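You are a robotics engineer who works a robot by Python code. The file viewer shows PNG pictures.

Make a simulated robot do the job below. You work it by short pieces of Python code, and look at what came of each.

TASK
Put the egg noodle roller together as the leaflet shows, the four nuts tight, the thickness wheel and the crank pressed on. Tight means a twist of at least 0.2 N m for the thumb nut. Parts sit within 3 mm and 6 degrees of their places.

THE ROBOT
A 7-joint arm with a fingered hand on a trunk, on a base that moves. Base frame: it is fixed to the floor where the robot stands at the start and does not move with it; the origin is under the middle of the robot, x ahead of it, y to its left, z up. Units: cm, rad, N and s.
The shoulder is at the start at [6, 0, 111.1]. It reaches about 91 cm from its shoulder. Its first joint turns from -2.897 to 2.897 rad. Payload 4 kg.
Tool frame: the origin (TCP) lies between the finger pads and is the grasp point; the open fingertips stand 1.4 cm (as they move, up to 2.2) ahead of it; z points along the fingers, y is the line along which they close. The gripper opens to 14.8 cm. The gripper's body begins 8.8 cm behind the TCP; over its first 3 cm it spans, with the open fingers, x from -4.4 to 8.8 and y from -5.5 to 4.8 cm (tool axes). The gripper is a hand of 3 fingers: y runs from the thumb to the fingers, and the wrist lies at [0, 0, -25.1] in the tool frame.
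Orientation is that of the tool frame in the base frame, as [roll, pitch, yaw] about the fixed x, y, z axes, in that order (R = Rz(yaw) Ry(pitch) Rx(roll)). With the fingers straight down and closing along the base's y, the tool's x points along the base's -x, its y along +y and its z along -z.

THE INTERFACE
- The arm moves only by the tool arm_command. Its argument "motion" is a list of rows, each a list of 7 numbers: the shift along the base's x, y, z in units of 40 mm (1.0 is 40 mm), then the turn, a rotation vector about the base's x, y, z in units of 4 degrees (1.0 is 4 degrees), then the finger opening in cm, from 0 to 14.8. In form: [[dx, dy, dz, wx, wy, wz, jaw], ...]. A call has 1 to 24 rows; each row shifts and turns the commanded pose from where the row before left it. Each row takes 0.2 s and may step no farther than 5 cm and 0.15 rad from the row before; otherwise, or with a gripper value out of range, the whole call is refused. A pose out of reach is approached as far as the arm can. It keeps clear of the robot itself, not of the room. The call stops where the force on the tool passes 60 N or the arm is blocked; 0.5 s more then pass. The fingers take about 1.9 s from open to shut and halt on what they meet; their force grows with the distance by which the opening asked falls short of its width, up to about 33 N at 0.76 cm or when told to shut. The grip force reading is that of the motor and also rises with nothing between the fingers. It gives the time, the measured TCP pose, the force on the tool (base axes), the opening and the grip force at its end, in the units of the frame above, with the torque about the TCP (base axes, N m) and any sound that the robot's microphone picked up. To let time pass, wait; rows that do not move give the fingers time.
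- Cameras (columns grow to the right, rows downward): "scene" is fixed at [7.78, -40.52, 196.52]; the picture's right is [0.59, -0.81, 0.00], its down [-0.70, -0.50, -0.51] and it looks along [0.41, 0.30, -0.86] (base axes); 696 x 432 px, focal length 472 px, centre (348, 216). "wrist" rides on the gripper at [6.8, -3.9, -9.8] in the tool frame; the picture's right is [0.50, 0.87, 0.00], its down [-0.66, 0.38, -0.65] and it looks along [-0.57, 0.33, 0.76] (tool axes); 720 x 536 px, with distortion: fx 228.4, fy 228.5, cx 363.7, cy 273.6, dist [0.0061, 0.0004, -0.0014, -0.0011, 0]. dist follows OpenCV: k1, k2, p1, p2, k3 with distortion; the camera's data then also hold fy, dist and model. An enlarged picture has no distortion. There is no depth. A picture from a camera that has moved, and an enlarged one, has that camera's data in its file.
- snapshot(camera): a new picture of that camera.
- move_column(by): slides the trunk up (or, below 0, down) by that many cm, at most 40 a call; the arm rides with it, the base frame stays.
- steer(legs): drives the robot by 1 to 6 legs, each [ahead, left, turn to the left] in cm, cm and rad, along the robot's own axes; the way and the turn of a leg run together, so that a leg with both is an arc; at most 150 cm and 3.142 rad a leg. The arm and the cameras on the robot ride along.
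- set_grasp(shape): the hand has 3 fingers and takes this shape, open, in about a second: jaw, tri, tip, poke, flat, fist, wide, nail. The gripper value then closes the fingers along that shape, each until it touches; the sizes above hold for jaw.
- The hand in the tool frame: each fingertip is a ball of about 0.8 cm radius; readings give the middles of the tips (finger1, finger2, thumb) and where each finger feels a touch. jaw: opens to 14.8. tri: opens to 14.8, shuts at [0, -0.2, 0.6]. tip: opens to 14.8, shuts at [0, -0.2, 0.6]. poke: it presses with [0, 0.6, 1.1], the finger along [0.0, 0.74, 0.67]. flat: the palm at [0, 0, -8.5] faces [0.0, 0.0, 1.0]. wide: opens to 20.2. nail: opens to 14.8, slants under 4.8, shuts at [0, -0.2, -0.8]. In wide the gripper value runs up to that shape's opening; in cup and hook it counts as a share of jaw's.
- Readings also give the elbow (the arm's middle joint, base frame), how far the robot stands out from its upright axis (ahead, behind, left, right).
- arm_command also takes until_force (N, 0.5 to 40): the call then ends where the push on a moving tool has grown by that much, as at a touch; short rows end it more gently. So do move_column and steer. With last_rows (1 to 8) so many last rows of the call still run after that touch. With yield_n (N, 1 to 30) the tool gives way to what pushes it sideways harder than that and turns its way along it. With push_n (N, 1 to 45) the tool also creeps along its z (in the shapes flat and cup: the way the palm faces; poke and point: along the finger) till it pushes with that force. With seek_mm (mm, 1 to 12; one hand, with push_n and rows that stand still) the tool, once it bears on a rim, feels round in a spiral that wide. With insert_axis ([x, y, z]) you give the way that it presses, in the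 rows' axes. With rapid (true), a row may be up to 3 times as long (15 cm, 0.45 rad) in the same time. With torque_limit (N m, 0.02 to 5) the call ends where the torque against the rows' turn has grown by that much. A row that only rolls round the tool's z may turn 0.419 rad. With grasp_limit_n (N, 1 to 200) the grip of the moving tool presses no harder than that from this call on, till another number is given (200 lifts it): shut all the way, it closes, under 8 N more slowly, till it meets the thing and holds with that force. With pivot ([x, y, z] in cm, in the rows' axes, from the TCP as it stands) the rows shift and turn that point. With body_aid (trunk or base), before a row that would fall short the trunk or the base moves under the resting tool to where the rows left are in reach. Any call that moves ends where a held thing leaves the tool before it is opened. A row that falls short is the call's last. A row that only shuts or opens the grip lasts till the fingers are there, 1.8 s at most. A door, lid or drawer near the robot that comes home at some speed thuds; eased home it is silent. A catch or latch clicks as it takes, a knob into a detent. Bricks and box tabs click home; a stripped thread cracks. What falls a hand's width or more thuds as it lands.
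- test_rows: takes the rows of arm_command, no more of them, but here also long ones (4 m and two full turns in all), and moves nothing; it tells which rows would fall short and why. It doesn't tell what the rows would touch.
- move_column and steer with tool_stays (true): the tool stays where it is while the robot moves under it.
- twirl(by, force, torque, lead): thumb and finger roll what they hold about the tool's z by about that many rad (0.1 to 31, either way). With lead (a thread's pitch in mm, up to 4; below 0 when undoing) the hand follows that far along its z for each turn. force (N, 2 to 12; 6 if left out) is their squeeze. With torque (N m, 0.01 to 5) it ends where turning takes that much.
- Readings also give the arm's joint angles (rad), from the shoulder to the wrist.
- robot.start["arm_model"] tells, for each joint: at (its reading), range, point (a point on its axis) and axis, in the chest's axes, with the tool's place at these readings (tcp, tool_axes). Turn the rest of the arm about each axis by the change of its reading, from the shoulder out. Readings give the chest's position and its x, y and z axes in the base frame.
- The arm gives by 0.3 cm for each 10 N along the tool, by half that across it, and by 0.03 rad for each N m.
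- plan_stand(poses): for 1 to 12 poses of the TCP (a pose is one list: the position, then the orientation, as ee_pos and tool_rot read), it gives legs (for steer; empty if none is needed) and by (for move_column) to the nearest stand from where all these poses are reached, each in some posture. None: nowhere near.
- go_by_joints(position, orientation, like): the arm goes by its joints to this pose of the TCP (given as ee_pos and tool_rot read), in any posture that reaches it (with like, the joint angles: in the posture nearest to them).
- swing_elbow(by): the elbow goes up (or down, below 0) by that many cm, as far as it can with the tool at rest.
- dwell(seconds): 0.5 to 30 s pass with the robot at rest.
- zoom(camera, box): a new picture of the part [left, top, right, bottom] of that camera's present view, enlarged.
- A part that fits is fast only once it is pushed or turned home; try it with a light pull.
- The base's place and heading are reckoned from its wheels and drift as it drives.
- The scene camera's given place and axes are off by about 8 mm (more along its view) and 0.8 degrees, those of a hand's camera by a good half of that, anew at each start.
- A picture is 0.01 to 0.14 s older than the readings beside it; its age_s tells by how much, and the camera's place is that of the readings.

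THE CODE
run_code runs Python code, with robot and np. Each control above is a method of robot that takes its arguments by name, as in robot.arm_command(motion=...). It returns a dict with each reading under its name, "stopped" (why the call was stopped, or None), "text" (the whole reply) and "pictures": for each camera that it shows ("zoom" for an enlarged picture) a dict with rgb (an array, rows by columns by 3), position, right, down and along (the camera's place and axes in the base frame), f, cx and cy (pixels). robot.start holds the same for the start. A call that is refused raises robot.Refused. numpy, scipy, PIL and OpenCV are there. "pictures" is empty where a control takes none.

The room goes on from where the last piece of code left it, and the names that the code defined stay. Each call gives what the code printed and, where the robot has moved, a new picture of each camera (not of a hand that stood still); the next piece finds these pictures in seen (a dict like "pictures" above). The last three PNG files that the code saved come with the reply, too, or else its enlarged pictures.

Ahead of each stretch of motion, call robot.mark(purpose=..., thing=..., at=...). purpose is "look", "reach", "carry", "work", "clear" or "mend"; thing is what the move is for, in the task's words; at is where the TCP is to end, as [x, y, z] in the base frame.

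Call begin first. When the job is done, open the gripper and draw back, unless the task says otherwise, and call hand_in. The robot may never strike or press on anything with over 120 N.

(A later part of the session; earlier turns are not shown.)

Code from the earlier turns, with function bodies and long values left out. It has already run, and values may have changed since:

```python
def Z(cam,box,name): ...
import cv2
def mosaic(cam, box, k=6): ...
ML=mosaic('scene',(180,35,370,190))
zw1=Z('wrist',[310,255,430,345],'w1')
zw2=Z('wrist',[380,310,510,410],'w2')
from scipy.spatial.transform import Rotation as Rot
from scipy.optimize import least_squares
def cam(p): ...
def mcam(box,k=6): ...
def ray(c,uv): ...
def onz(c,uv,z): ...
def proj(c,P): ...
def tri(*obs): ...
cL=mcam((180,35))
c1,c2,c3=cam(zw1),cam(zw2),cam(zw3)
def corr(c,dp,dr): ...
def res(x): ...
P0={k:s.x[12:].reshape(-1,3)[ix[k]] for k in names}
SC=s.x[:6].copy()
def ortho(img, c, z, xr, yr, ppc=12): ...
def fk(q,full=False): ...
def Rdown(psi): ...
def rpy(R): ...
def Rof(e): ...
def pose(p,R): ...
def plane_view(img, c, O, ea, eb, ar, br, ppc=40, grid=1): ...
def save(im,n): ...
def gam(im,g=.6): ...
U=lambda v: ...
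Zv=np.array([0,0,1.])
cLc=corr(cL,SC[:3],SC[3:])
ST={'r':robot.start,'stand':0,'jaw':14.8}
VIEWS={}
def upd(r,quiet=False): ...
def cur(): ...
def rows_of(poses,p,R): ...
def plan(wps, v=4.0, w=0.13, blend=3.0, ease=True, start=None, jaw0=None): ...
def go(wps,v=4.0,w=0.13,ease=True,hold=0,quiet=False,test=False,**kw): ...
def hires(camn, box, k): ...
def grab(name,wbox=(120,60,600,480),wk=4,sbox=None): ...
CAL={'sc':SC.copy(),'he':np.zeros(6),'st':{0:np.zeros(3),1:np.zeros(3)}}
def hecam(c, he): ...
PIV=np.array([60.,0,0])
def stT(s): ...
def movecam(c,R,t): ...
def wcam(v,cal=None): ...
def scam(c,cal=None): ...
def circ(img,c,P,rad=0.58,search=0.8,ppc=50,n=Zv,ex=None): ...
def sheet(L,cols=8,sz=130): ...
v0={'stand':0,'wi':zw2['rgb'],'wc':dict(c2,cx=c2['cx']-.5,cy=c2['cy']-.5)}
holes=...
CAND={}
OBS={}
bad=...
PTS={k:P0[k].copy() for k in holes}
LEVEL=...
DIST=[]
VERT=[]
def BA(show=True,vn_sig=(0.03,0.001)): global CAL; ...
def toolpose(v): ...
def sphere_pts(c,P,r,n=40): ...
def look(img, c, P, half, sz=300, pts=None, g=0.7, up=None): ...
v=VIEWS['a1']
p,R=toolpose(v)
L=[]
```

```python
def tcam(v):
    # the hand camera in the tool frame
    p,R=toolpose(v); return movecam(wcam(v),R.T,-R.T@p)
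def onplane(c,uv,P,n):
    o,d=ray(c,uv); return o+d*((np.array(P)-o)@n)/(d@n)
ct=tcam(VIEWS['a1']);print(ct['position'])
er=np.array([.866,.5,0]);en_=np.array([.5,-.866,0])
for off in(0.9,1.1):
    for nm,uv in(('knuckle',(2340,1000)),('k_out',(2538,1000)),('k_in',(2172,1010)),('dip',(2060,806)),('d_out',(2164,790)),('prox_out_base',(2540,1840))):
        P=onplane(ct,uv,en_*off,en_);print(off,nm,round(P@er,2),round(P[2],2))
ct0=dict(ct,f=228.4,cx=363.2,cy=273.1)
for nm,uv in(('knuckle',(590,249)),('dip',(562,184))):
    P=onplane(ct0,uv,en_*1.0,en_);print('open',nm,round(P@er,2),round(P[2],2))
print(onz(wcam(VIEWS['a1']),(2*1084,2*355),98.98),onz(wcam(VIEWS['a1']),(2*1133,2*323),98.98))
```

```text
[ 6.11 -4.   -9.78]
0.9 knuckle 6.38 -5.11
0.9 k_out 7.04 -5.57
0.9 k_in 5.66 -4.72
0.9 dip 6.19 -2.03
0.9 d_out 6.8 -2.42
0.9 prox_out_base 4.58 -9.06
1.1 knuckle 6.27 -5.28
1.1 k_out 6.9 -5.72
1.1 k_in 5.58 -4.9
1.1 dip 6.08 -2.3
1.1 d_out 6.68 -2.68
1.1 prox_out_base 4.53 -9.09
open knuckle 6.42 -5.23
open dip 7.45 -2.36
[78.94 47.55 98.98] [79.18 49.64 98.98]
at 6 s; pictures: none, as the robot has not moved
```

```python
def slab_off(t): return -0.25*(t+1.6)/1.5     # where the middle of a slab lies on the tool's y when all three tips touch
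def toW(p,R):
    Rs,t=stT(CAL['st'][ST['stand']]); return Rs@p+t,Rs@R
def toB(p,R):
    Rs,t=stT(CAL['st'][ST['stand']]); return Rs.T@(np.array(p,float)-t),Rs.T@R
def heading(d): return np.degrees(np.arctan2(d[1],d[0]))
a,b=PTS['sideA_1'],PTS['sideA_2']; RA=Rdown(heading(b-a)-90)
gA=(a+b)/2-RA[:,1]*slab_off(1.8)-RA[:,0]*0.5+np.array([0,0,-1.1]); print(gA)
r=go([(gA+[0,0,5.5],RA,6.5)],v=3.5)
print(r['fingertips'])
v=grab('a2',wbox=(100,0,640,420),wk=3)
L=[]
for k in ['sideA_1','sideA_2','sideB_1','capA_1','capA_2','capB_1','capB_2','barA_1','barA_2','barB_1']:
    uv,Q,pv=circ(v['wi'],wcam(v),PTS[k],.58,.5);CAND['a2',k]=uv;L.append((k,pv));print(k,Q-PTS[k])
save(sheet(L,5,150),'v')
```

```text
[73.98 41.72 96.44]
t=7.2 p [73.93, 41.63, 101.96] psi -15.8 tilt 0.2 F [0.0, 0.4, -0.3] T [0.04, 0.0, 0.0] w 6.38 g 0.0 
    joints allow a turn about the tool's z of: [3.316, -4.189]
[[3.49, 2.0, 0.65], [-3.56, 2.02, 0.59], [-0.02, -3.97, 0.56]]
sideA_1 [-0.14  0.13  0.  ]
sideA_2 [-0.17  0.07  0.  ]
sideB_1 [-0.17  0.26  0.  ]
capA_1 [0.12 0.22 0.  ]
capA_2 [-0.14  0.06  0.  ]
capB_1 [-0.51 -0.4   0.  ]
capB_2 [-0.25  0.16  0.  ]
barA_1 [-0.13  0.16  0.  ]
barA_2 [ 0.03 -0.31  0.  ]
barB_1 [-0.17  0.16  0.  ]
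at 7 s; pictures: scene, wrist, v.png
```

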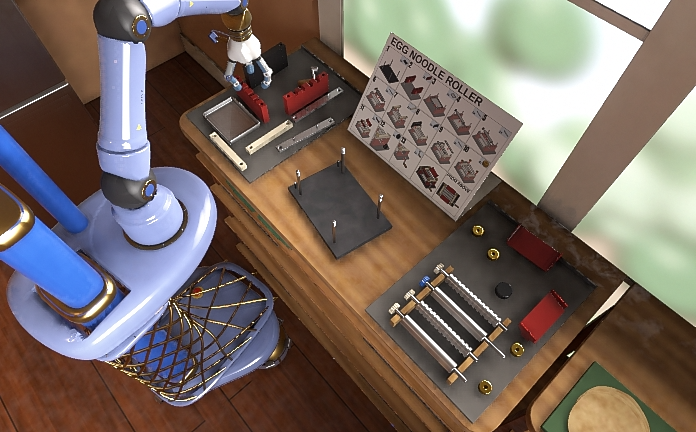

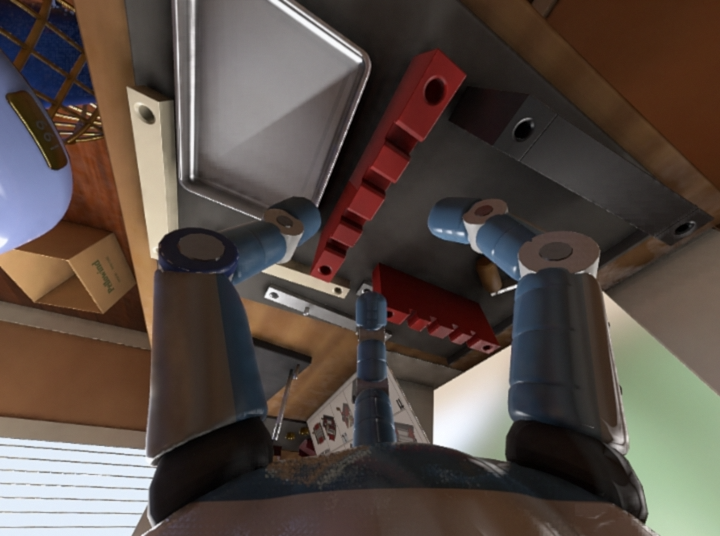

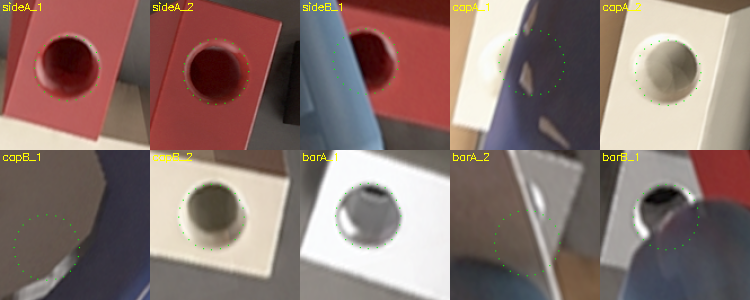

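```python
for k in ['sideA_1','sideA_2','capA_2','capB_2','barA_1']: OBS['a2','w',k]=(CAND['a2',k],1.5 if k!='sideA_2' else 2.5)
v=VIEWS['a2']; uv,Q,pv=circ(v['wi'],wcam(v),PTS['cover_1'],.5,.5); OBS['a2','w','cover_1']=(uv,2.)
OBS.pop(('s2','w','barB_1'))
DIST+= [('sideA_1','sideA_2',13.2),('sideB_1','sideB_2',13.2),('capA_1','capA_2',13.2),('capB_1','capB_2',13.2),('barA_1','barA_2',17.),('barB_1','barB_2',17.)]
BA()
for k in holes: print(k,PTS[k])
print(tcam(v)['position'])
im,c=hires('wrist',(430,60,720,270),4); save(gam(im,.55),'v')
```

```text
sL s 14 rms px 0.46 [] 
a0 w 13 rms px 1.07 [('cover_2', [-1.3, -3.8])] (array([0.01, 0.01, 0.01]), array([ 0.04, -0.03, -0.02]))
a1 w 12 rms px 0.66 [] (array([-0.04,  0.  , -0.03]), array([0.02, 0.12, 0.01]))
s2 w 12 rms px 1.29 [('sideA_2', [-5.6, 0.4])] (array([-0.,  0.,  0.]), array([ 0., -0.,  0.]))
a2 w 6 rms px 0.70 [] (array([ 0.02, -0.01,  0.01]), array([-0.02, -0.03,  0.01]))
scene [0.23 0.25 0.11] [ 0.19 -0.43  0.09] +- [0.35 0.36 0.42] [0.16 0.16 0.23]
he [-0.28  0.34  0.32] [-0.37 -0.1  -0.2 ] +- [0.15 0.23 0.25] [0.08 0.18 0.2 ]
{0: (array([-0.31,  0.53]), np.float64(0.0)), 1: (array([0., 0.]), np.float64(0.0))}
capA_1 [54.88 29.74 92.46]
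capA_2 [57.7  42.64 92.46]
capB_1 [60.71 31.46 92.45]
capB_2 [73.64 28.85 92.45]
barA_1 [66.02 25.22 91.69]
barA_2 [82.14 19.82 91.69]
barB_1 [77.21 28.87 91.69]
barB_2 [93.79 25.1  91.69]
sideA_1 [71.72 36.14 97.47]
sideA_2 [75.28 48.85 97.48]
sideB_1 [78.48 32.02 97.48]
sideB_2 [91.34 29.06 97.48]
cover_1 [79.68 48.56 98.94]
cover_2 [93.03 46.59 98.95]
[ 6.23 -3.95 -9.68]
at 7 s; pictures: v.png
```

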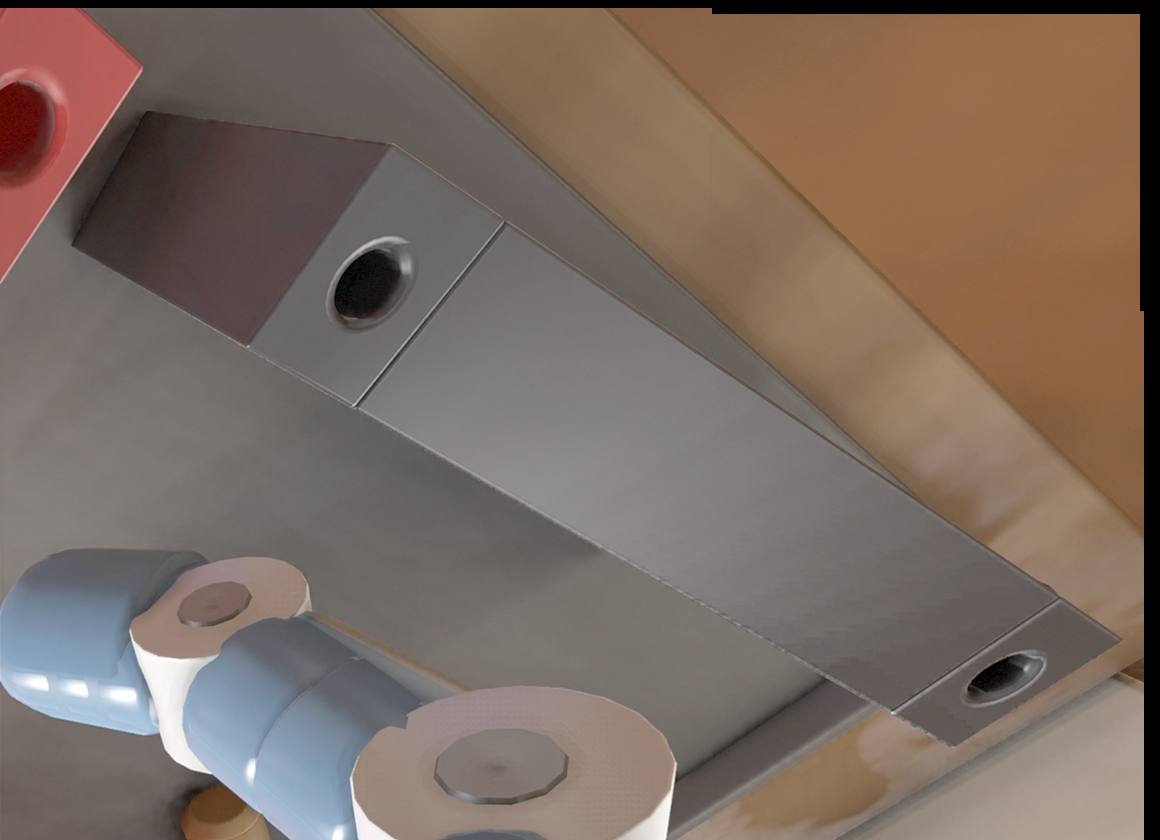

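```python
a,b=PTS['sideA_1'],PTS['sideA_2']; RA=Rdown(heading(b-a)-90)
gA=(a+b)/2-RA[:,1]*slab_off(1.8)-RA[:,0]*0.4+np.array([0,0,-1.2]); print(gA)
def shut(j=0,**kw):
    ST['jaw']=j; r=upd(robot.arm_command(motion=[[0,0,0,0,0,0,j]],**kw)); print('tips',r['fingertips']); return r
r=go([(gA,RA,5.0)],v=2.0)
print(r['fingertips'])
r=shut(0,grasp_limit_n=20)
v=grab('a3',wbox=(200,0,600,400),wk=3,sbox=(205,50,300,130))
save(v['si'],'v')
```

```text
[73.94 41.96 96.28]
t=8.4 p [74.07, 42.04, 96.17] psi -15.7 tilt 0.5 F [0.2, 1.1, -0.5] T [0.04, 0.01, 0.01] w 4.9 g 0.1 
    joints allow a turn about the tool's z of: [3.316, -4.189]
[[2.76, 1.61, 0.56], [-2.86, 1.6, 0.61], [0.01, -3.23, 0.64]]
t=10.3 p [74.13, 41.89, 96.27] psi -15.7 tilt 0.5 F [0.6, -0.1, 0.7] T [-0.01, 0.0, 0.01] w 2.06 g 0.0 
    mean force: [-0.07, 0.13, 0.25]
    touch: [[1.12, 0.01, 0.59], [-1.08, -0.07, 0.57], [0.01, -1.76, 0.65]]
    joints allow a turn about the tool's z of: [3.316, -4.189]
tips [[1.07, 0.67, 0.6], [-1.11, 0.7, 0.74], [-0.03, -2.54, 0.58]]
at 10 s; pictures: scene, wrist, v.png
```

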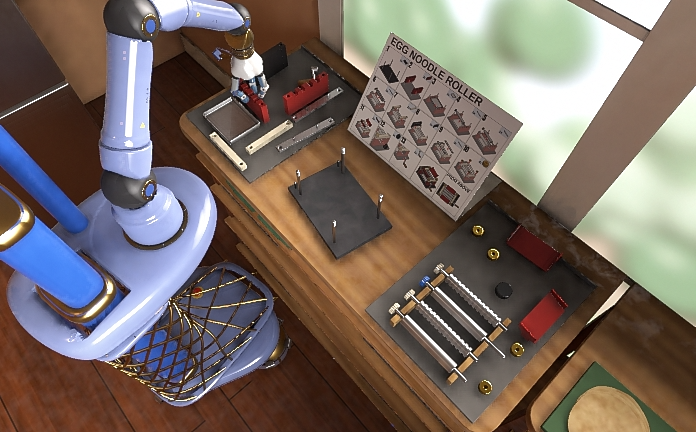

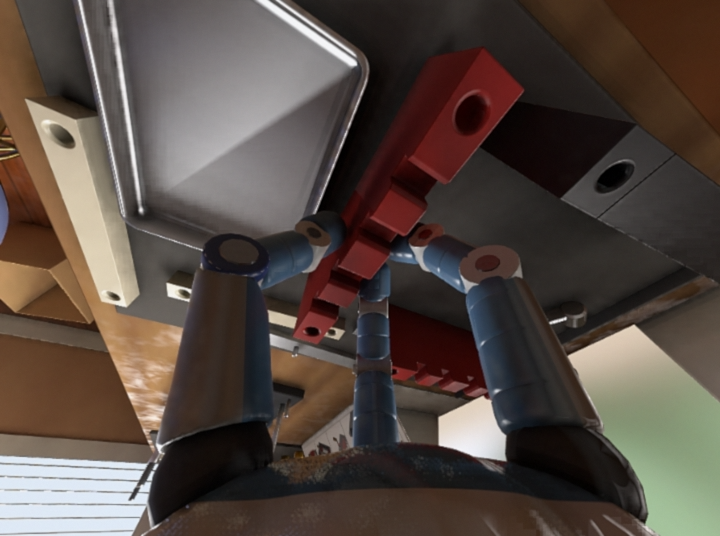

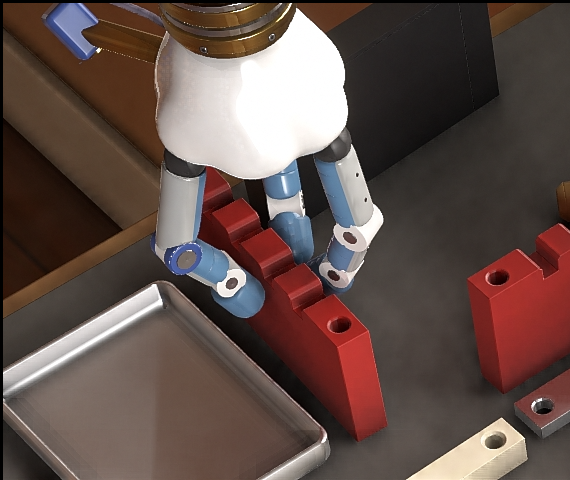

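```python
# ---- edge based pose fit. A model is a list of primitives in the part's frame.
def seg(a,b,*ns): return ('s',np.array(a,float),np.array(b,float),[np.array(n,float) for n in ns])
def cir(c,ax,r,vis=True): return ('c',np.array(c,float),U(ax),r,vis)
def cyl(a,b,r): return ('y',np.array(a,float),np.array(b,float),r)
def box(lo,hi,skip=()):
    lo,hi=np.array(lo,float),np.array(hi,float);M=[];E=np.eye(3)
    for ax in range(3):
        i,j=[k for k in range(3) if k!=ax]
        for si in(-1,1):
            for sj in(-1,1):
                if (ax,si,sj) in skip: continue
                a=lo.copy();a[i]=hi[i] if si>0 else lo[i];a[j]=hi[j] if sj>0 else lo[j];b=a.copy();b[ax]=hi[ax]
                M.append(seg(a,b,E[i]*si,E[j]*sj))
    return M
def samples(M,eye,step=.25):
    P=[];T=[]
    for m in M:
        if m[0]=='s':
            _,a,b,ns=m
            if ns and not any(U(eye-(a+b)/2)@n>0.03 for n in ns): continue
            n=max(2,int(np.linalg.norm(b-a)/step)); s=(np.arange(n)+.5)/n; P+=list(a+np.outer(s,b-a));T+=[U(b-a)]*n
        elif m[0]=='c':
            _,c,ax,r,vis=m
            if vis is True and (eye-c)@ax<=0: continue
            e1=U(np.cross(ax,[.3,.5,.81]));e2=np.cross(ax,e1);n=max(20,int(2*np.pi*r/step*1.5))
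            for t in np.linspace(0,2*np.pi,n,endpoint=False):
                d=np.cos(t)*e1+np.sin(t)*e2
                if vis=='rim' and (eye-c)@ax<=0 and (eye-c-r*d)@d<=0: continue
                if vis=='near' and (eye-c-r*d)@d<=0: continue
                P.append(c+r*d);T.append(np.cross(ax,d))
        else:
            _,a,b,r=m;ax=U(b-a);d=eye-a;d=d-ax*(d@ax);L=np.linalg.norm(d);d/=L;s_=np.cross(ax,d)
            if L<=r: continue
            n=max(2,int(np.linalg.norm(b-a)/step)); s=(np.arange(n)+.5)/n
            for sg in(-1,1):
                o=d*r*r/L+sg*s_*r*np.sqrt(1-r*r/L/L);P+=list(a+o+np.outer(s,b-a));T+=[ax]*n
    return np.array(P).reshape(-1,3),np.array(T).reshape(-1,3)
def hand_spheres(r):
    # rough stand-in for the fingers (tool frame), to mask what they hide
    Sx=[]
    for f in r['fingertips']:
        f=np.array(f);rr=np.hypot(f[0],f[1]);e=np.r_[f[:2]/rr,0] if rr>.3 else np.array([0,-1.,0])
        kn=e*np.interp(rr,[.8,2.3,5,8.2],[4.6,5.4,6.3,6.4])+[0,0,np.interp(rr,[.8,5],[-4.2,-5.2])];base=e*3.7+[0,0,-9.2]
        dip=(f+kn)/2+e*.3
        for a,b,rad in((f,dip,1.0),(dip,kn,1.1),(kn,base,1.25)):
            for s in np.linspace(0,1,6): Sx.append(np.r_[a+s*(b-a),rad])
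    Sx.append([0,0,-13,4.6]); return np.array(Sx)
def hidden(eye,P,Sx):
    if Sx is None or not len(P): return np.zeros(len(P),bool)
    D=P-eye;L=np.linalg.norm(D,axis=1);D=D/L[:,None];C=Sx[:,:3]-eye
    t=D@C.T;d2=(C**2).sum(1)[None]-t**2
    return ((d2<Sx[None,:,3]**2)&(t>0)&(t<L[:,None])).any(1)
_LG={}
def logim(im):
    k=id(im)
    if k not in _LG:
        if len(_LG)>8:_LG.clear()
        _LG[k]=(im,cv2.GaussianBlur(np.log(im.astype(np.float32)+15),(0,0),1.0))
    return _LG[k][1]
def edges(im,c,P,T,win):
    # win: search half width in cm; returns image targets, normals, weights, px per cm
    g=logim(im);u=proj(c,P);t=proj(c,P+T*.01)-u;t/=np.linalg.norm(t,axis=1)[:,None]+1e-12;n=np.stack([-t[:,1],t[:,0]],1)
    dep=(P-c['position'])@c['along'];ppc=c['f']/np.maximum(dep,.1);w=np.maximum(win*ppc,2.5)
    s=np.linspace(-1,1,41);prof=0
    for k in(-2,0,2):
        q=u[:,None]+n[:,None]*(w[:,None]*s)[...,None]+t[:,None]*k
        f=lambda q:cv2.remap(g,q[...,0].astype(np.float32),q[...,1].astype(np.float32),cv2.INTER_LINEAR,borderMode=cv2.BORDER_REPLICATE)
        prof=prof+f(q+n[:,None])-f(q-n[:,None])
    m=np.sqrt((prof**2).sum(2))/3
    sc=np.minimum(m,.35+.2*m)*np.exp(-s**2/1.0);i=np.clip(sc.argmax(1),1,39);ar=np.arange(len(u))
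    for _ in range(6): i=np.clip(i+(m[ar,i+1]>m[ar,i])*1-(m[ar,i-1]>m[ar,i])*1,1,39)
    a,b,d=m[ar,i-1],m[ar,i],m[ar,i+1];den=a-2*b+d;sub=np.where(den<-1e-9,.5*(a-d)/np.minimum(den,-1e-9),0)
    off=(s[i]+np.clip(sub,-1,1)*.05)*w
    H,W=im.shape[:2];ok=(dep>1)&(u[:,0]>12)&(u[:,0]<W-12)&(u[:,1]>12)&(u[:,1]<H-12)&(b>=a)&(b>=d)
    return u+n*off[:,None],n,ok*np.clip((b-.03)/.12,0,1),ppc
def fit(Mf,R,t,views,free=(0,1,2,3,4,5),par=(),wins=(.3,.2,.12,.08,.06),sig=(.5,.05),psig=.3,show=None,occ=None,step=.25,verbose=True,sz=450):
    # views: (image,camera,spheres or None), all in one frame. free: which of dx,dy,dz,rx,ry,rz (that frame's axes) may change
    free=list(free);par0=np.array(par,float);x=np.zeros(len(free)+len(par0));t=np.array(t,float)
    def un(x):
        d=np.zeros(6);d[free]=x[:len(free)];return Rot.from_rotvec(d[3:]).as_matrix()@R,t+d[:3],par0+x[len(free):]
    mod=(lambda p:Mf(*p)) if callable(Mf) else (lambda p:Mf)
    pri=np.r_[[sig[0] if i<3 else sig[1] for i in free],np.ones(len(par0))*psig]
    for win in wins:
        R1,t1,p1=un(x);D=[]
        for im,c,Sx in views:
            eye=R1.T@(c['position']-t1);P,T=samples(mod(p1),eye,step)
            if not len(P): continue
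            dP=[]
            for k in range(len(p1)):
                p2=p1.copy();p2[k]+=1e-5;P2=samples(mod(p2),eye,step)[0];dP.append((P2-P)/1e-5 if P2.shape==P.shape else P*0)
            Pw=P@R1.T+t1;tg,n,w,ppc=edges(im,c,Pw,T@R1.T,win);w=w*~hidden(c['position'],Pw,Sx)
            if occ is not None: w=w*~occ(c['position'],Pw)
            D.append((c,P,dP,tg,n,w,np.maximum(1.0,ppc*.015),ppc))
        def res(x):
            R2,t2,p2=un(x);r=[]
            for c,P,dP,tg,n,w,sg,_ in D:
                Q=P+sum(d*(a-b) for d,a,b in zip(dP,p2,p1)) if dP else P
                r.append(((proj(c,Q@R2.T+t2)-tg)*n).sum(1)*w/sg)
            return np.concatenate(r+[x/pri])
        s=least_squares(res,x,loss='cauchy',f_scale=max(1,win*12),x_scale=pri);x=s.x
    R1,t1,p1=un(x)
    if verbose:
        e=res(x)[:-len(x)];w=np.concatenate([d[5] for d in D]);sd=np.sqrt(np.diag(np.linalg.inv(s.jac.T@s.jac)))*3
        print('fit: n %d inl %.2f'%((w>.3).sum(),(np.abs(e[w>.3])<1.5).mean()),'t',t1,'dt',t1-t,'drot',np.degrees(Rot.from_matrix(R1@R.T).as_rotvec()),'par',p1,'sd',[round(float(v*(57.3 if k<len(free) and free[k]>2 else 1)),2) for k,v in enumerate(sd)])
    if show: save(np.hstack([overlay(im,c,[(mod(p1),R1,t1)],Sx,sz) for im,c,Sx in views]),show)
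    return (R1,t1,p1) if len(par0) else (R1,t1)
def overlay(im,c,parts,Sx=None,sz=450,step=.3,centre=None,half=None):
    Ps=[]
    for M,R,t in parts:
        P=samples(M,R.T@(c['position']-t),step)[0]@R.T+t;Ps.append(P[~hidden(c['position'],P,Sx)])
    P=np.vstack(Ps)
    if centre is None:
        Dn=P-c['position'];Ln=np.linalg.norm(Dn,axis=1);Dn/=Ln[:,None];d=U(Dn.mean(0))
        for _ in range(200): d=U(d+.01*(Dn[np.argmin(Dn@d)]-d))
        L=Ln.mean();centre=c['position']+d*L;half=L*np.tan(min(np.arccos((Dn@d).min()),1.1))*1.05
    return look(im,c,centre,half,sz,P)[0]
def tview(v,which='w'):
    # a view in the tool frame
    p,R=toolpose(v);c=wcam(v) if which=='w' else scam(v['sc'])
    return (v[which+'i'],movecam(c,R.T,-R.T@p),hand_spheres(v['r']))
def wview(v,which='w'):
    p,R=toolpose(v);Sx=hand_spheres(v['r']);Sx[:,:3]=Sx[:,:3]@R.T+p
    return (v[which+'i'],wcam(v) if which=='w' else scam(v['sc']),Sx)
def side_model(H=6.5,hw=.9,hl=7.8):
    # origin at the middle of the top; x along, z up
    M=box([-hl,-hw,-H],[hl,hw,0],skip=[(0,-1,1),(0,1,1)])
    for a,b in((-hl,-4.8),(-3.4,-2.2),(-.8,.8),(2.2,3.4),(4.8,hl)):
        for s in(-1,1): M.append(seg([a,s*hw,0],[b,s*hw,0],[0,0,1],[0,s,0]))
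    return M+[cir([s*6.6,0,0],Zv,.58) for s in(-1,1)]
def Rz(d): return Rot.from_euler('z',d,degrees=True).as_matrix()
sv=(VIEWS['sL']['si'],scam(VIEWS['sL']['sc']),None)
o=fit(side_model,Rz(heading(b-a)),(a+b)/2,[wview(VIEWS['a1']),wview(VIEWS['a2']),sv],par=(6.5,.9,7.8),show='v',sz=400)
o3=fit(side_model(*o[2]),o[0],o[1]-RA[:,1]*.2,[wview(VIEWS['a3']),wview(VIEWS['a3'],'s')],wins=(.4,.3,.2,.12,.08,.06),show='v2')
```

```text
fit: n 525 inl 0.86 t [73.53 42.53 97.55] dt [0.03 0.04 0.07] drot [0.56 0.94 0.  ] par [6.04 0.91 7.73] sd [0.02, 0.02, 0.04, 0.25, 0.21, 0.1, 0.07, 0.01, 0.01]
fit: n 279 inl 0.83 t [73.7  42.61 97.3 ] dt [ 0.36  0.03 -0.25] drot [-0.27  0.61 -0.21] par [] sd [0.02, 0.02, 0.05, 0.24, 0.2, 0.11]
at 10 s; pictures: v.png, v2.png
```

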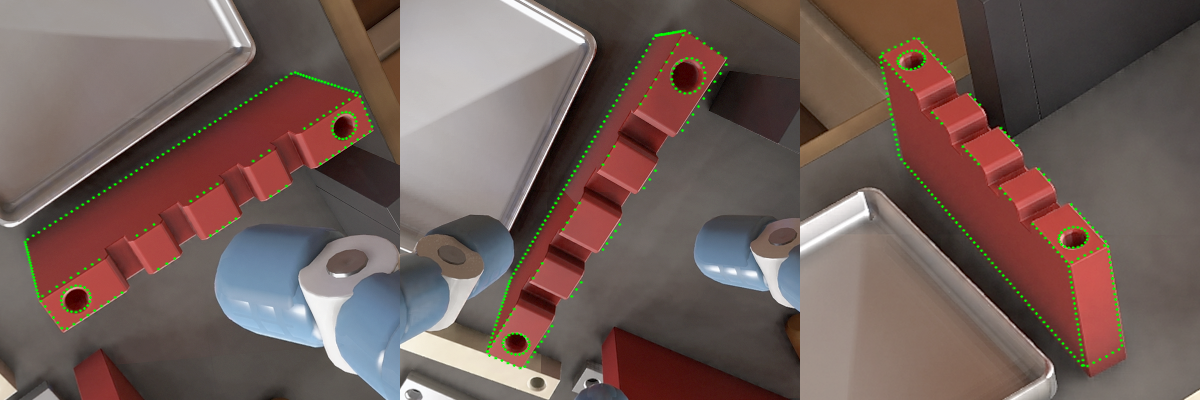

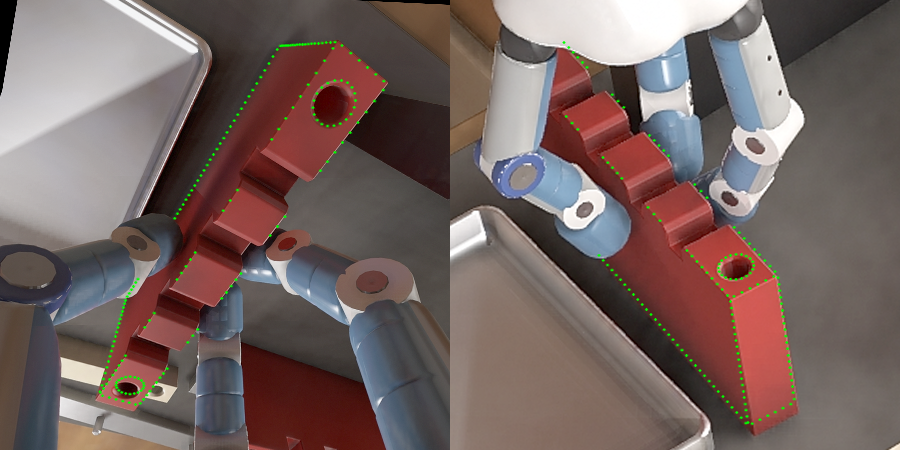

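```python
v=VIEWS['a3'];L=[];p,R=toolpose(v)
for k in['sideA_1','sideA_2']:
    uv,Q,pv=circ(v['wi'],wcam(v),PTS[k],.58,.6);L.append((k,pv));print(k,Q-PTS[k],R.T@(Q-p))
uv,Q,pv=circ(v['si'],scam(v['sc']),PTS['sideA_1'],.58,.6);L.append(('s',pv));print('scene',Q-PTS['sideA_1'],R.T@(Q-p))
for k in['capB_2','capA_2','capB_1']:
    uv,Q,pv=circ(v['wi'],wcam(v),PTS[k],.58,.6);L.append((k,pv));print(k,Q-PTS[k])
save(sheet(L,6,150),'v')
L=[]
for im,c in((v['wi'],wcam(v)),(v['si'],scam(v['sc']))):
    pts=np.vstack([sphere_pts(c,p+R@np.array(f),.8) for f in v['r']['fingertips']])
    L.append(('',look(im,c,p+R@[0,-.8,.6],3.5,450,pts)[0]))
save(sheet(L,2,450),'v2')
```

```text
sideA_1 [ 0.02 -0.06  0.  ] [-6.24 -0.71 -1.22]
sideA_2 [0.09 0.08 0.  ] [ 7.11 -0.71 -1.2 ]
scene [-0.02 -0.    0.  ] [-6.2  -0.76 -1.22]
capB_2 [ 0.09 -0.02  0.  ]
Traceback (most recent call last):
  File "code22", line 7, in <module>
    uv,Q,pv=circ(v['wi'],wcam(v),PTS[k],.58,.6);L.append((k,pv));print(k,Q-PTS[k])
            ~~~~^^^^^^^^^^^^^^^^^^^^^^^^^^^^^^^
  File "code14", line 35, in circ
    xf=x+sub(*sc[y,x-1:x+2]); yf=y+sub(*sc[y-1:y+2,x])
         ~~~^^^^^^^^^^^^^^^^
TypeError: circ.<locals>.<lambda>() missing 3 required positional arguments: 'a', 'b', and 'd'
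at 10 s; pictures: none, as the robot has not moved
```

```python
L=[]
for im,c in((v['wi'],wcam(v)),(v['si'],scam(v['sc']))):
    pts=np.vstack([sphere_pts(c,p+R@np.array(f),.8) for f in v['r']['fingertips']])
    L.append(('',look(im,c,p+R@[0,-.8,.6],3.5,450,pts)[0]))
save(sheet(L,2,450),'v2')
print(ST['r']['text'])
```

```text
clock: 10.3
ee_pos: [74.13, 41.89, 96.27]
tool_rot: [3.133, -0.002, 1.297]
force: [0.6, -0.1, 0.7]
mean force: [-0.07, 0.13, 0.25]
ft_torque: [-0.01, 0.0, 0.01]
gripper_width: 2.06
gripper_force: 0.0
shape: jaw
fingertips: [[1.07, 0.67, 0.6], [-1.11, 0.7, 0.74], [-0.03, -2.54, 0.58]]
touch: [[1.12, 0.01, 0.59], [-1.08, -0.07, 0.57], [0.01, -1.76, 0.65]]
joint angles: [-0.272, 0.503, -0.117, 1.752, 0.068, 0.881, 0.403]
elbow: [46.58, 37.95, 139.1]
joints allow a turn about the tool's z of: [3.316, -4.189]
trunk travel left (down, up): [-54.6, 4.4]
robot x, y, heading: [21.94, 33.25, 0.004]
stands out: [57.2, 35.1, 32.2, 30.1]
chest position: [21.91, 33.36, 111.09]
chest axes: [[1.0, 0.0036, -0.0001], [-0.0036, 1.0, 0.0], [0.0001, 0.0, 1.0]]
at 10 s; pictures: v2.png
```

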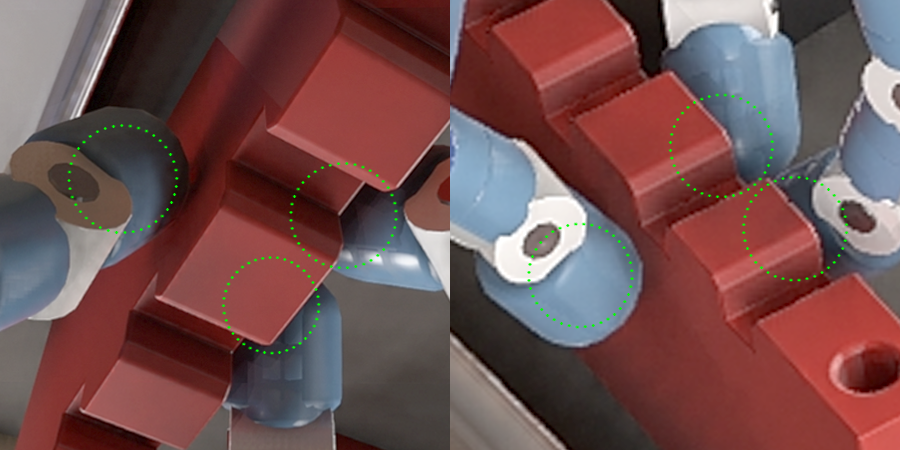

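```python
robot.mark(purpose='carry',thing='side plate',at=[62.9,7.9,97])
r=upd(robot.arm_command(motion=[[0,0,0,0,0,0,0]]*2+[[0,0,.15,0,0,0,0],[0,0,.3,0,0,0,0],[0,0,.3,0,0,0,0]]))
print(r['fingertips'])
```

```text
t=11.7 p [74.18, 41.88, 99.29] psi -15.7 tilt 0.6 F [0.4, -0.1, -4.2] T [-0.04, -0.02, -0.01] w 1.9 g 19.7 
    touch: [-, -, [0.0, -1.92, 0.51]]
    joints allow a turn about the tool's z of: [3.316, -4.189]
[[0.67, 0.57, 0.35], [-0.44, 0.38, 0.5], [-0.05, -2.23, 0.47]]
at 12 s; pictures: scene, wrist
```

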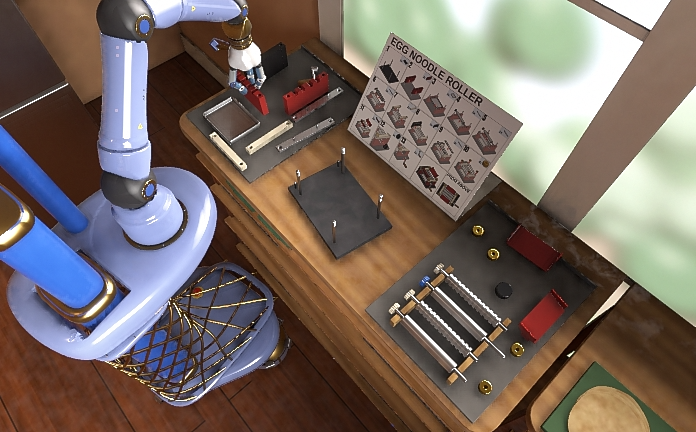

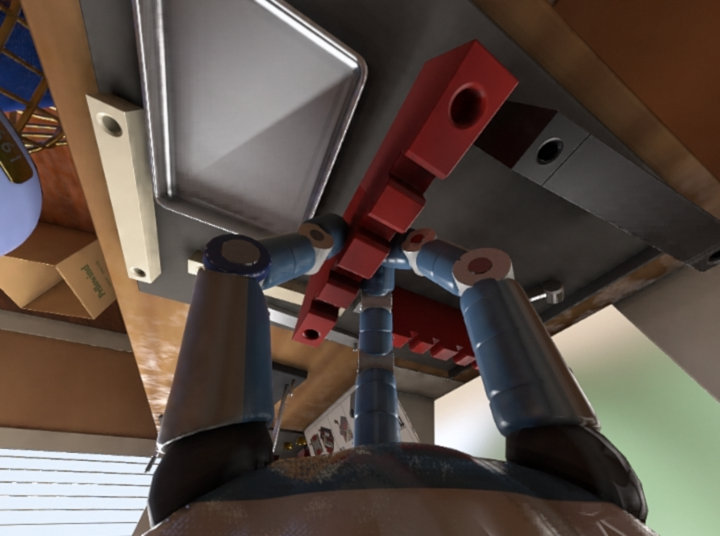

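```python
vB=VIEWS['sB'];cs=scam(vB['sc'])
# machine frame: x = along the rollers to the crank side, y = away from the robot, origin on the plate's top amid the posts
def base_model(x0=-12.4,x1=12.4,hy=8.2,th=1.2,H=10.6,px=-11.,py=6.75,ph=2.4,pr=.3,r=.4):
    M=box([x0,-hy,-th],[x1,hy,0])
    for sx in(-1,1):
        for sy in(-1,1):
            M+=[cyl([sx*8.5,sy*6.6,.3],[sx*8.5,sy*6.6,H-2.5],r),cir([sx*8.5,sy*6.6,0],Zv,r,'near'),cir([sx*8.5,sy*6.6,H],Zv,.27)]
    for sy in(-1,1): M+=[cyl([px,sy*py,.2],[px,sy*py,ph-.3],pr),cir([px,sy*py,0],Zv,pr,'near')]
    return M
Rm=Rz(-111.7);tm=np.array([59.6,.1,91.9])
o=np.hstack([overlay(vB['si'],cs,[(base_model(),Rm,tm)],sz=700),overlay(VIEWS['a0']['wi'],wcam(VIEWS['a0']),[(base_model(),Rm,tm)],sz=700)]);save(o,'v')
```

```text
at 12 s; pictures: v.png
```

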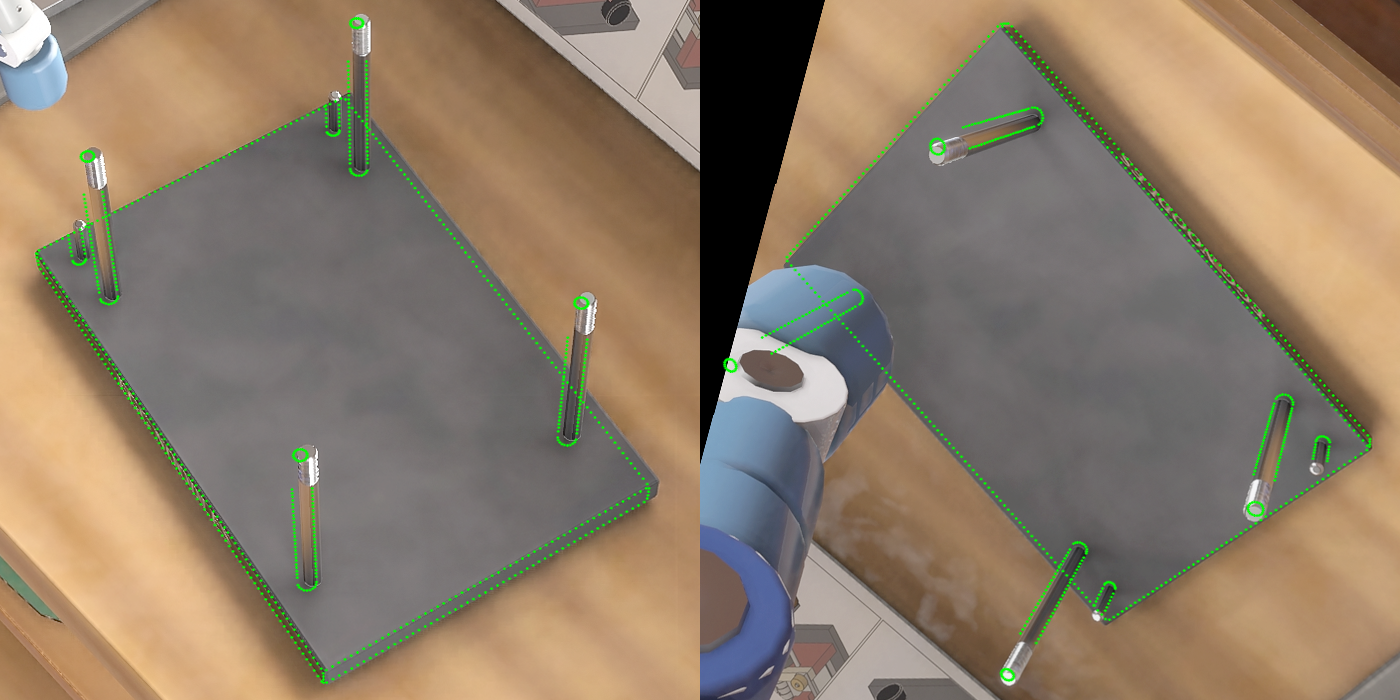

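```python
bv=[(vB['si'],cs,None),wview(VIEWS['a0']),(VIEWS['s1']['wi'],wcam(VIEWS['s1']),None)]
def bm2(x0,x1,hy,th,H,px,py,ph): return base_model(x0,x1,hy,th,H,px,py,ph)
ob=fit(bm2,Rm,tm+[.15,-.15,0],bv,par=(-12.4,12.4,8.4,1.2,10.6,-11,6.75,2.4),wins=(.4,.3,.2,.15,.1,.08,.06),show='v',sz=500,step=.2)
```

```text
fit: n 2321 inl 0.91 t [59.93  0.18 91.68] dt [ 0.18  0.23 -0.22] drot [0.4  0.31 0.23] par [-12.4   12.54   8.46   1.2   10.63 -11.11   6.68   2.4 ] sd [0.01, 0.01, 0.02, 0.09, 0.1, 0.05, 0.03, 0.02, 0.01, 0.9, 0.05, 0.04, 0.04, 0.9]
at 12 s; pictures: v.png
```

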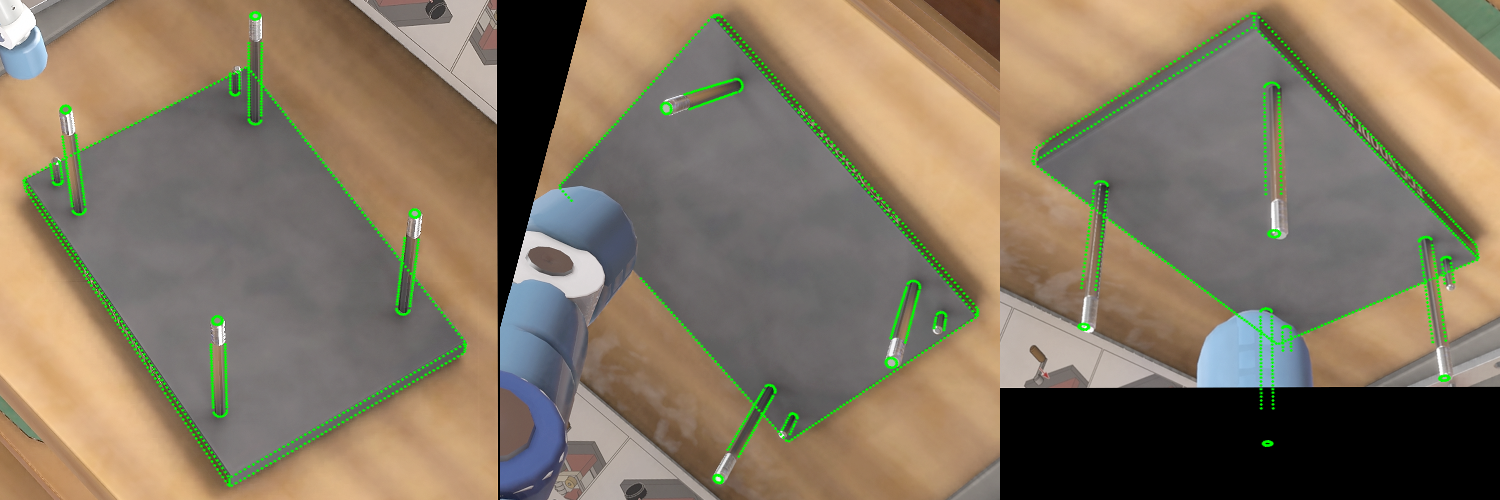

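```python
BM=base_model(-12.5,12.5,8.48,1.2,10.62,-11.1,6.72,2.4)
POST={'NL':(-8.5,-6.6),'FL':(-8.5,6.6),'NR':(8.5,-6.6),'FR':(8.5,6.6)}
MACH=[ob[0],ob[1]]
def addbase(vn,which,sg=1.,keys=POST,**kw):
    v=VIEWS[vn];vw=wview(v) if which=='w' and 'r' in v else ((v['wi'],wcam(v),None) if which=='w' else (v['si'],scam(v['sc']),None))
    R,t=fit(BM,MACH[0],MACH[1],[vw],step=.2,**kw)
    for k in keys:
        for nm,h in(('t',10.62),('b',0)):
            P=R@[*POST[k],h]+t;OBS[vn,which,k+nm]=(proj(vw[1],P),sg);PTS.setdefault(k+nm,P)
    return R,t
addbase('sB','s');addbase('a0','w',1.5);addbase('s1','w',1.5)
LEVEL+=[[k+'t' for k in POST],[k+'b' for k in POST]];VERT+=[(k+'t',k+'b') for k in POST]
DIST+=[(a+h,b+h,d) for h in 'tb' for a,b,d in(('NL','FL',13.2),('NR','FR',13.2),('NL','NR',17.),('FL','FR',17.),('NL','FR',21.523))]
def mach_from_pts():
    B=np.array([PTS[k+'b'] for k in POST]);T=np.array([PTS[k+'t'] for k in POST]);c=(B+T).mean(0)/2;c[2]=B[:,2].mean()
    d=((B+T)[2:]-(B+T)[:2]).mean(0);MACH[0]=Rz(heading(d));MACH[1]=c;print('machine',c,heading(d),'H',(T-B)[:,2].mean())
BA(vn_sig=(.06,.003));mach_from_pts()
for k in holes: print(k,PTS[k],end='; ')
print(tcam(VIEWS['a2'])['position'])
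```

```text
fit: n 981 inl 0.93 t [59.91  0.11 91.71] dt [-0.02 -0.08  0.03] drot [-0.32  0.09 -0.01] par [] sd [0.04, 0.04, 0.09, 0.1, 0.12, 0.05]
fit: n 768 inl 0.90 t [59.93  0.15 91.6 ] dt [ 0.   -0.04 -0.08] drot [-0.6  -0.04 -0.1 ] par [] sd [0.01, 0.01, 0.03, 0.09, 0.11, 0.05]
fit: n 791 inl 0.93 t [59.98  0.37 91.62] dt [ 0.05  0.19 -0.06] drot [-0.62 -0.07 -0.3 ] par [] sd [0.04, 0.03, 0.05, 0.08, 0.11, 0.07]
sL s 14 rms px 0.51 [] 
a0 w 21 rms px 0.88 [('cover_2', [-1.1, -4.1])] (array([ 0.01,  0.01, -0.  ]), array([ 0.07, -0.09, -0.02]))
a1 w 12 rms px 0.64 [] (array([-0.03, -0.01, -0.03]), array([0.04, 0.16, 0.04]))
s2 w 12 rms px 1.41 [('sideA_2', [-6.4, 0.0])] (array([0.01, 0.02, 0.01]), array([ 0.05, -0.03, -0.  ]))
a2 w 6 rms px 0.60 [] (array([ 0.01, -0.  ,  0.03]), array([-0.03, -0.05, -0.  ]))
sB s 8 rms px 0.31 [] 
s1 w 8 rms px 0.44 [] (array([-0.01, -0.01, -0.01]), array([-0.01, -0.03,  0.01]))
scene [-0.06  0.46  0.  ] [ 0.14 -0.58  0.06] +- [0.28 0.3  0.35] [0.1  0.1  0.23]
he [-0.3   0.33  0.27] [-0.37 -0.02 -0.16] +- [0.15 0.22 0.24] [0.1  0.18 0.2 ]
{0: (array([-0.33,  0.33]), np.float64(0.14)), 1: (array([0., 0.]), np.float64(0.0))}
machine [59.98  0.23 91.59] -111.5238805438738 H 10.672217588290017
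capA_1 [54.88 29.78 92.48]; capA_2 [57.69 42.68 92.48]; capB_1 [60.7  31.51 92.48]; capB_2 [73.64 28.9  92.48]; barA_1 [66.02 25.27 91.72]; barA_2 [82.15 19.88 91.72]; barB_1 [77.22 28.93 91.72]; barB_2 [93.8  25.19 91.72]; sideA_1 [71.7  36.18 97.52]; sideA_2 [75.26 48.9  97.52]; sideB_1 [78.47 32.08 97.52]; sideB_2 [91.33 29.13 97.52]; cover_1 [79.65 48.6  99.01]; cover_2 [93.01 46.65 99.01]; [ 6.25 -3.99 -9.71]
at 12 s; pictures: none, as the robot has not moved
```

```python
def M2W(x,y,z): return MACH[0]@np.array([x,y,z],float)+MACH[1]
hM=heading(MACH[0][:,0])
RP=Rdown(hM)
p,R=cur()
tgt=M2W(-8.5,0,10.65+1.5+6.55)-RP@np.array([.4,-.8,-1.2]);print(tgt)
wps=[(p+[0,0,6],R),(p+[-2,-5,11],Rdown(-30)),(tgt+[1,5,1.5],Rdown(hM+12)),(tgt,RP)]
go(wps,test=True)
r=go(wps,v=3.5,w=.12)
print(r['fingertips'])
v=grab('a4',wbox=(60,0,660,440),wk=3,sbox=(260,100,400,265))
save(v['si'],'v')
```

```text
[ 62.43   7.54 109.09]
16 every row is in reach
fingertips at the last pose, as now bent (base frame): [[62.7, 6.9, 108.6], [61.7, 7.3, 108.5], [63.1, 9.8, 108.6]]
t=15.8 p [62.29, 7.61, 108.96] psi -111.4 tilt 0.3 F [0.1, -0.5, -4.2] T [-0.03, 0.06, 0.01] w 1.9 g 19.8 
    touch: [-, -, [-0.01, -1.85, 0.47]]
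    joints allow a turn about the tool's z of: [2.618, -4.363]
[[0.65, 0.53, 0.37], [-0.44, 0.38, 0.5], [-0.05, -2.23, 0.47]]
at 16 s; pictures: scene, wrist, v.png
```

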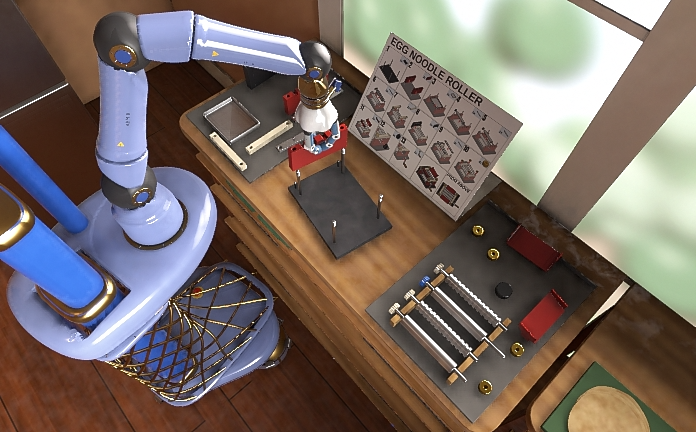

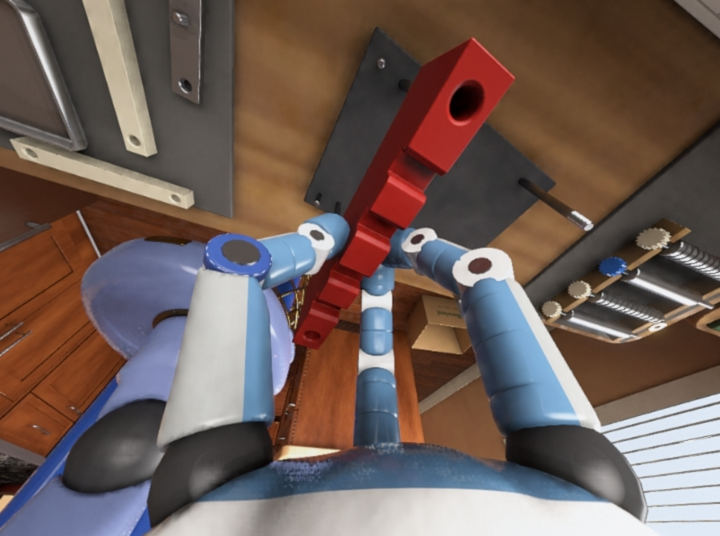

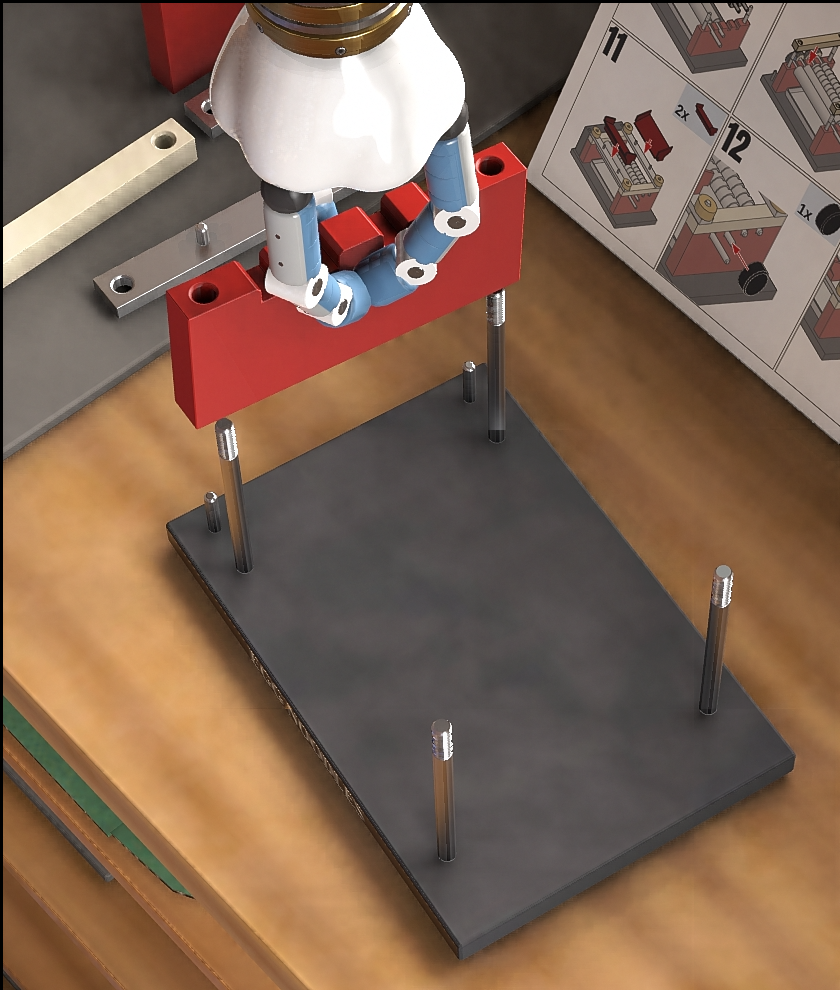

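```python
def boxocc(*boxes):
    # boxes: (R,t,lo,hi); true where the line from the eye to the point passes one
    def f(eye,P):
        h=np.zeros(len(P),bool)
        for R,t,lo,hi in boxes:
            e=R.T@(eye-t);D=(P-t)@R-e;D=np.where(np.abs(D)<1e-9,1e-9,D)
            a=(np.array(lo)-e)/D;b=(np.array(hi)-e)/D;t0=np.minimum(a,b).max(1);t1=np.maximum(a,b).min(1)
            h|=(t0<t1)&(t0<1-.15/np.linalg.norm(D,axis=1))&(t1>0)
        return h
    return f
v=VIEWS['a4'];p,R=toolpose(v)
Rs0=R;Rs0=np.stack([R[:,0],-R[:,1],-R[:,2]],1);ts0=p+R@[.4,-.8,-1.2]
oc=boxocc((Rs0,ts0,[-8,-1.1,-6.7],[8,1.1,.1]))
addbase('a4','w',1.5,occ=oc,show='v2',wins=(.4,.3,.2,.12,.08,.06))
L=[]
for k,rad in[('capA_1',.58),('capA_2',.58),('capB_1',.58),('barA_1',.58)]:
    uv,Q,pv=circ(v['wi'],wcam(v),PTS[k],rad,.6);L.append((k,pv));print(k,Q-PTS[k]);CAND['a4',k]=uv
os_=fit(side_model,Rs0,ts0,[wview(v),wview(v,'s')],par=(6.55,.9,7.8),psig=.1,show='v',sz=600)
save(sheet(L,4,120),'v3')
```

```text
fit: n 353 inl 0.97 t [59.92 -0.11 91.69] dt [-0.06 -0.33  0.1 ] drot [ 0.39 -0.29  0.03] par [] sd [0.01, 0.01, 0.03, 0.16, 0.15, 0.05]
capA_1 [-0.16 -0.3   0.  ]
Traceback (most recent call last):
  File "code29", line 18, in <module>
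    uv,Q,pv=circ(v['wi'],wcam(v),PTS[k],rad,.6);L.append((k,pv));print(k,Q-PTS[k]);CAND['a4',k]=uv
            ~~~~^^^^^^^^^^^^^^^^^^^^^^^^^^^^^^^
  File "code14", line 35, in circ
    xf=x+sub(*sc[y,x-1:x+2]); yf=y+sub(*sc[y-1:y+2,x])
         ~~~^^^^^^^^^^^^^^^^
TypeError: circ.<locals>.<lambda>() missing 3 required positional arguments: 'a', 'b', and 'd'
at 16 s; pictures: v2.png
```

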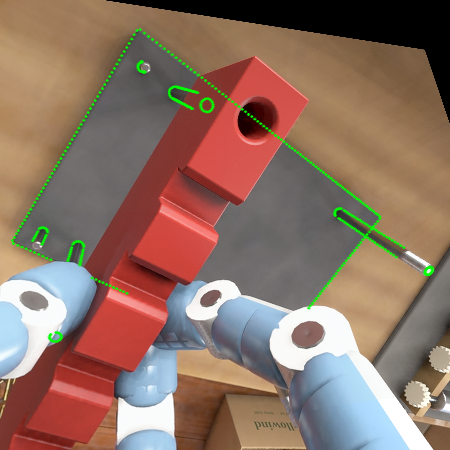

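```python
_circ=circ
def circ(*a,**k):
    try: return _circ(*a,**k)
    except TypeError: return None,np.full(3,np.nan),np.zeros((50,50,3),np.uint8)
L=[]
for k in['capA_1','capB_1','barA_1']:
    uv,Q,pv=circ(v['wi'],wcam(v),PTS[k],.58,.6);L.append((k,pv));print(k,Q-PTS[k])
    if uv is not None: OBS['a4','w',k]=(uv,1.5)
for k in('NRt','NRb','NLt','FLt'): OBS.pop(('a4','w',k))
_BA=BA
DV={}
BA(vn_sig=(.06,.003));mach_from_pts();print(tcam(v)['position'])
save(sheet(L,3,120),'v3')
```

```text
capA_1 [-0.16 -0.3   0.  ]
capB_1 [-0.05 -0.22  0.  ]
barA_1 [-0.01 -0.29  0.  ]
sL s 14 rms px 0.54 [] 
a0 w 21 rms px 0.90 [('cover_2', [-1.1, -4.0])] (array([-0.02,  0.01,  0.02]), array([ 0.07, -0.06, -0.  ]))
a1 w 12 rms px 0.63 [] (array([-0.01, -0.01, -0.02]), array([0.04, 0.14, 0.07]))
s2 w 12 rms px 1.40 [('sideA_2', [-6.3, -0.0])] (array([0.01, 0.02, 0.01]), array([ 0.04, -0.02, -0.01]))
a2 w 6 rms px 0.65 [] (array([ 0.02, -0.03,  0.03]), array([-0.05, -0.06,  0.02]))
sB s 8 rms px 0.28 [] 
s1 w 8 rms px 0.42 [] (array([-0.01, -0.02, -0.  ]), array([-0.01, -0.04,  0.01]))
a4 w 7 rms px 0.87 [] (array([ 0.01,  0.03, -0.04]), array([ 0.02, -0.01, -0.  ]))
scene [0.13 0.13 0.02] [ 0.12 -0.6   0.34] +- [0.23 0.23 0.34] [0.09 0.1  0.18]
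he [-0.51  0.27  0.24] [-0.38  0.17 -0.37] +- [0.09 0.2  0.23] [0.1  0.15 0.16]
{0: (array([-0.21,  0.23]), np.float64(0.15)), 1: (array([0., 0.]), np.float64(0.0))}
machine [60.    0.12 91.61] -111.23576379155264 H 10.666642669646787
[ 6.16 -4.02 -9.87]
at 16 s; pictures: v3.png
```

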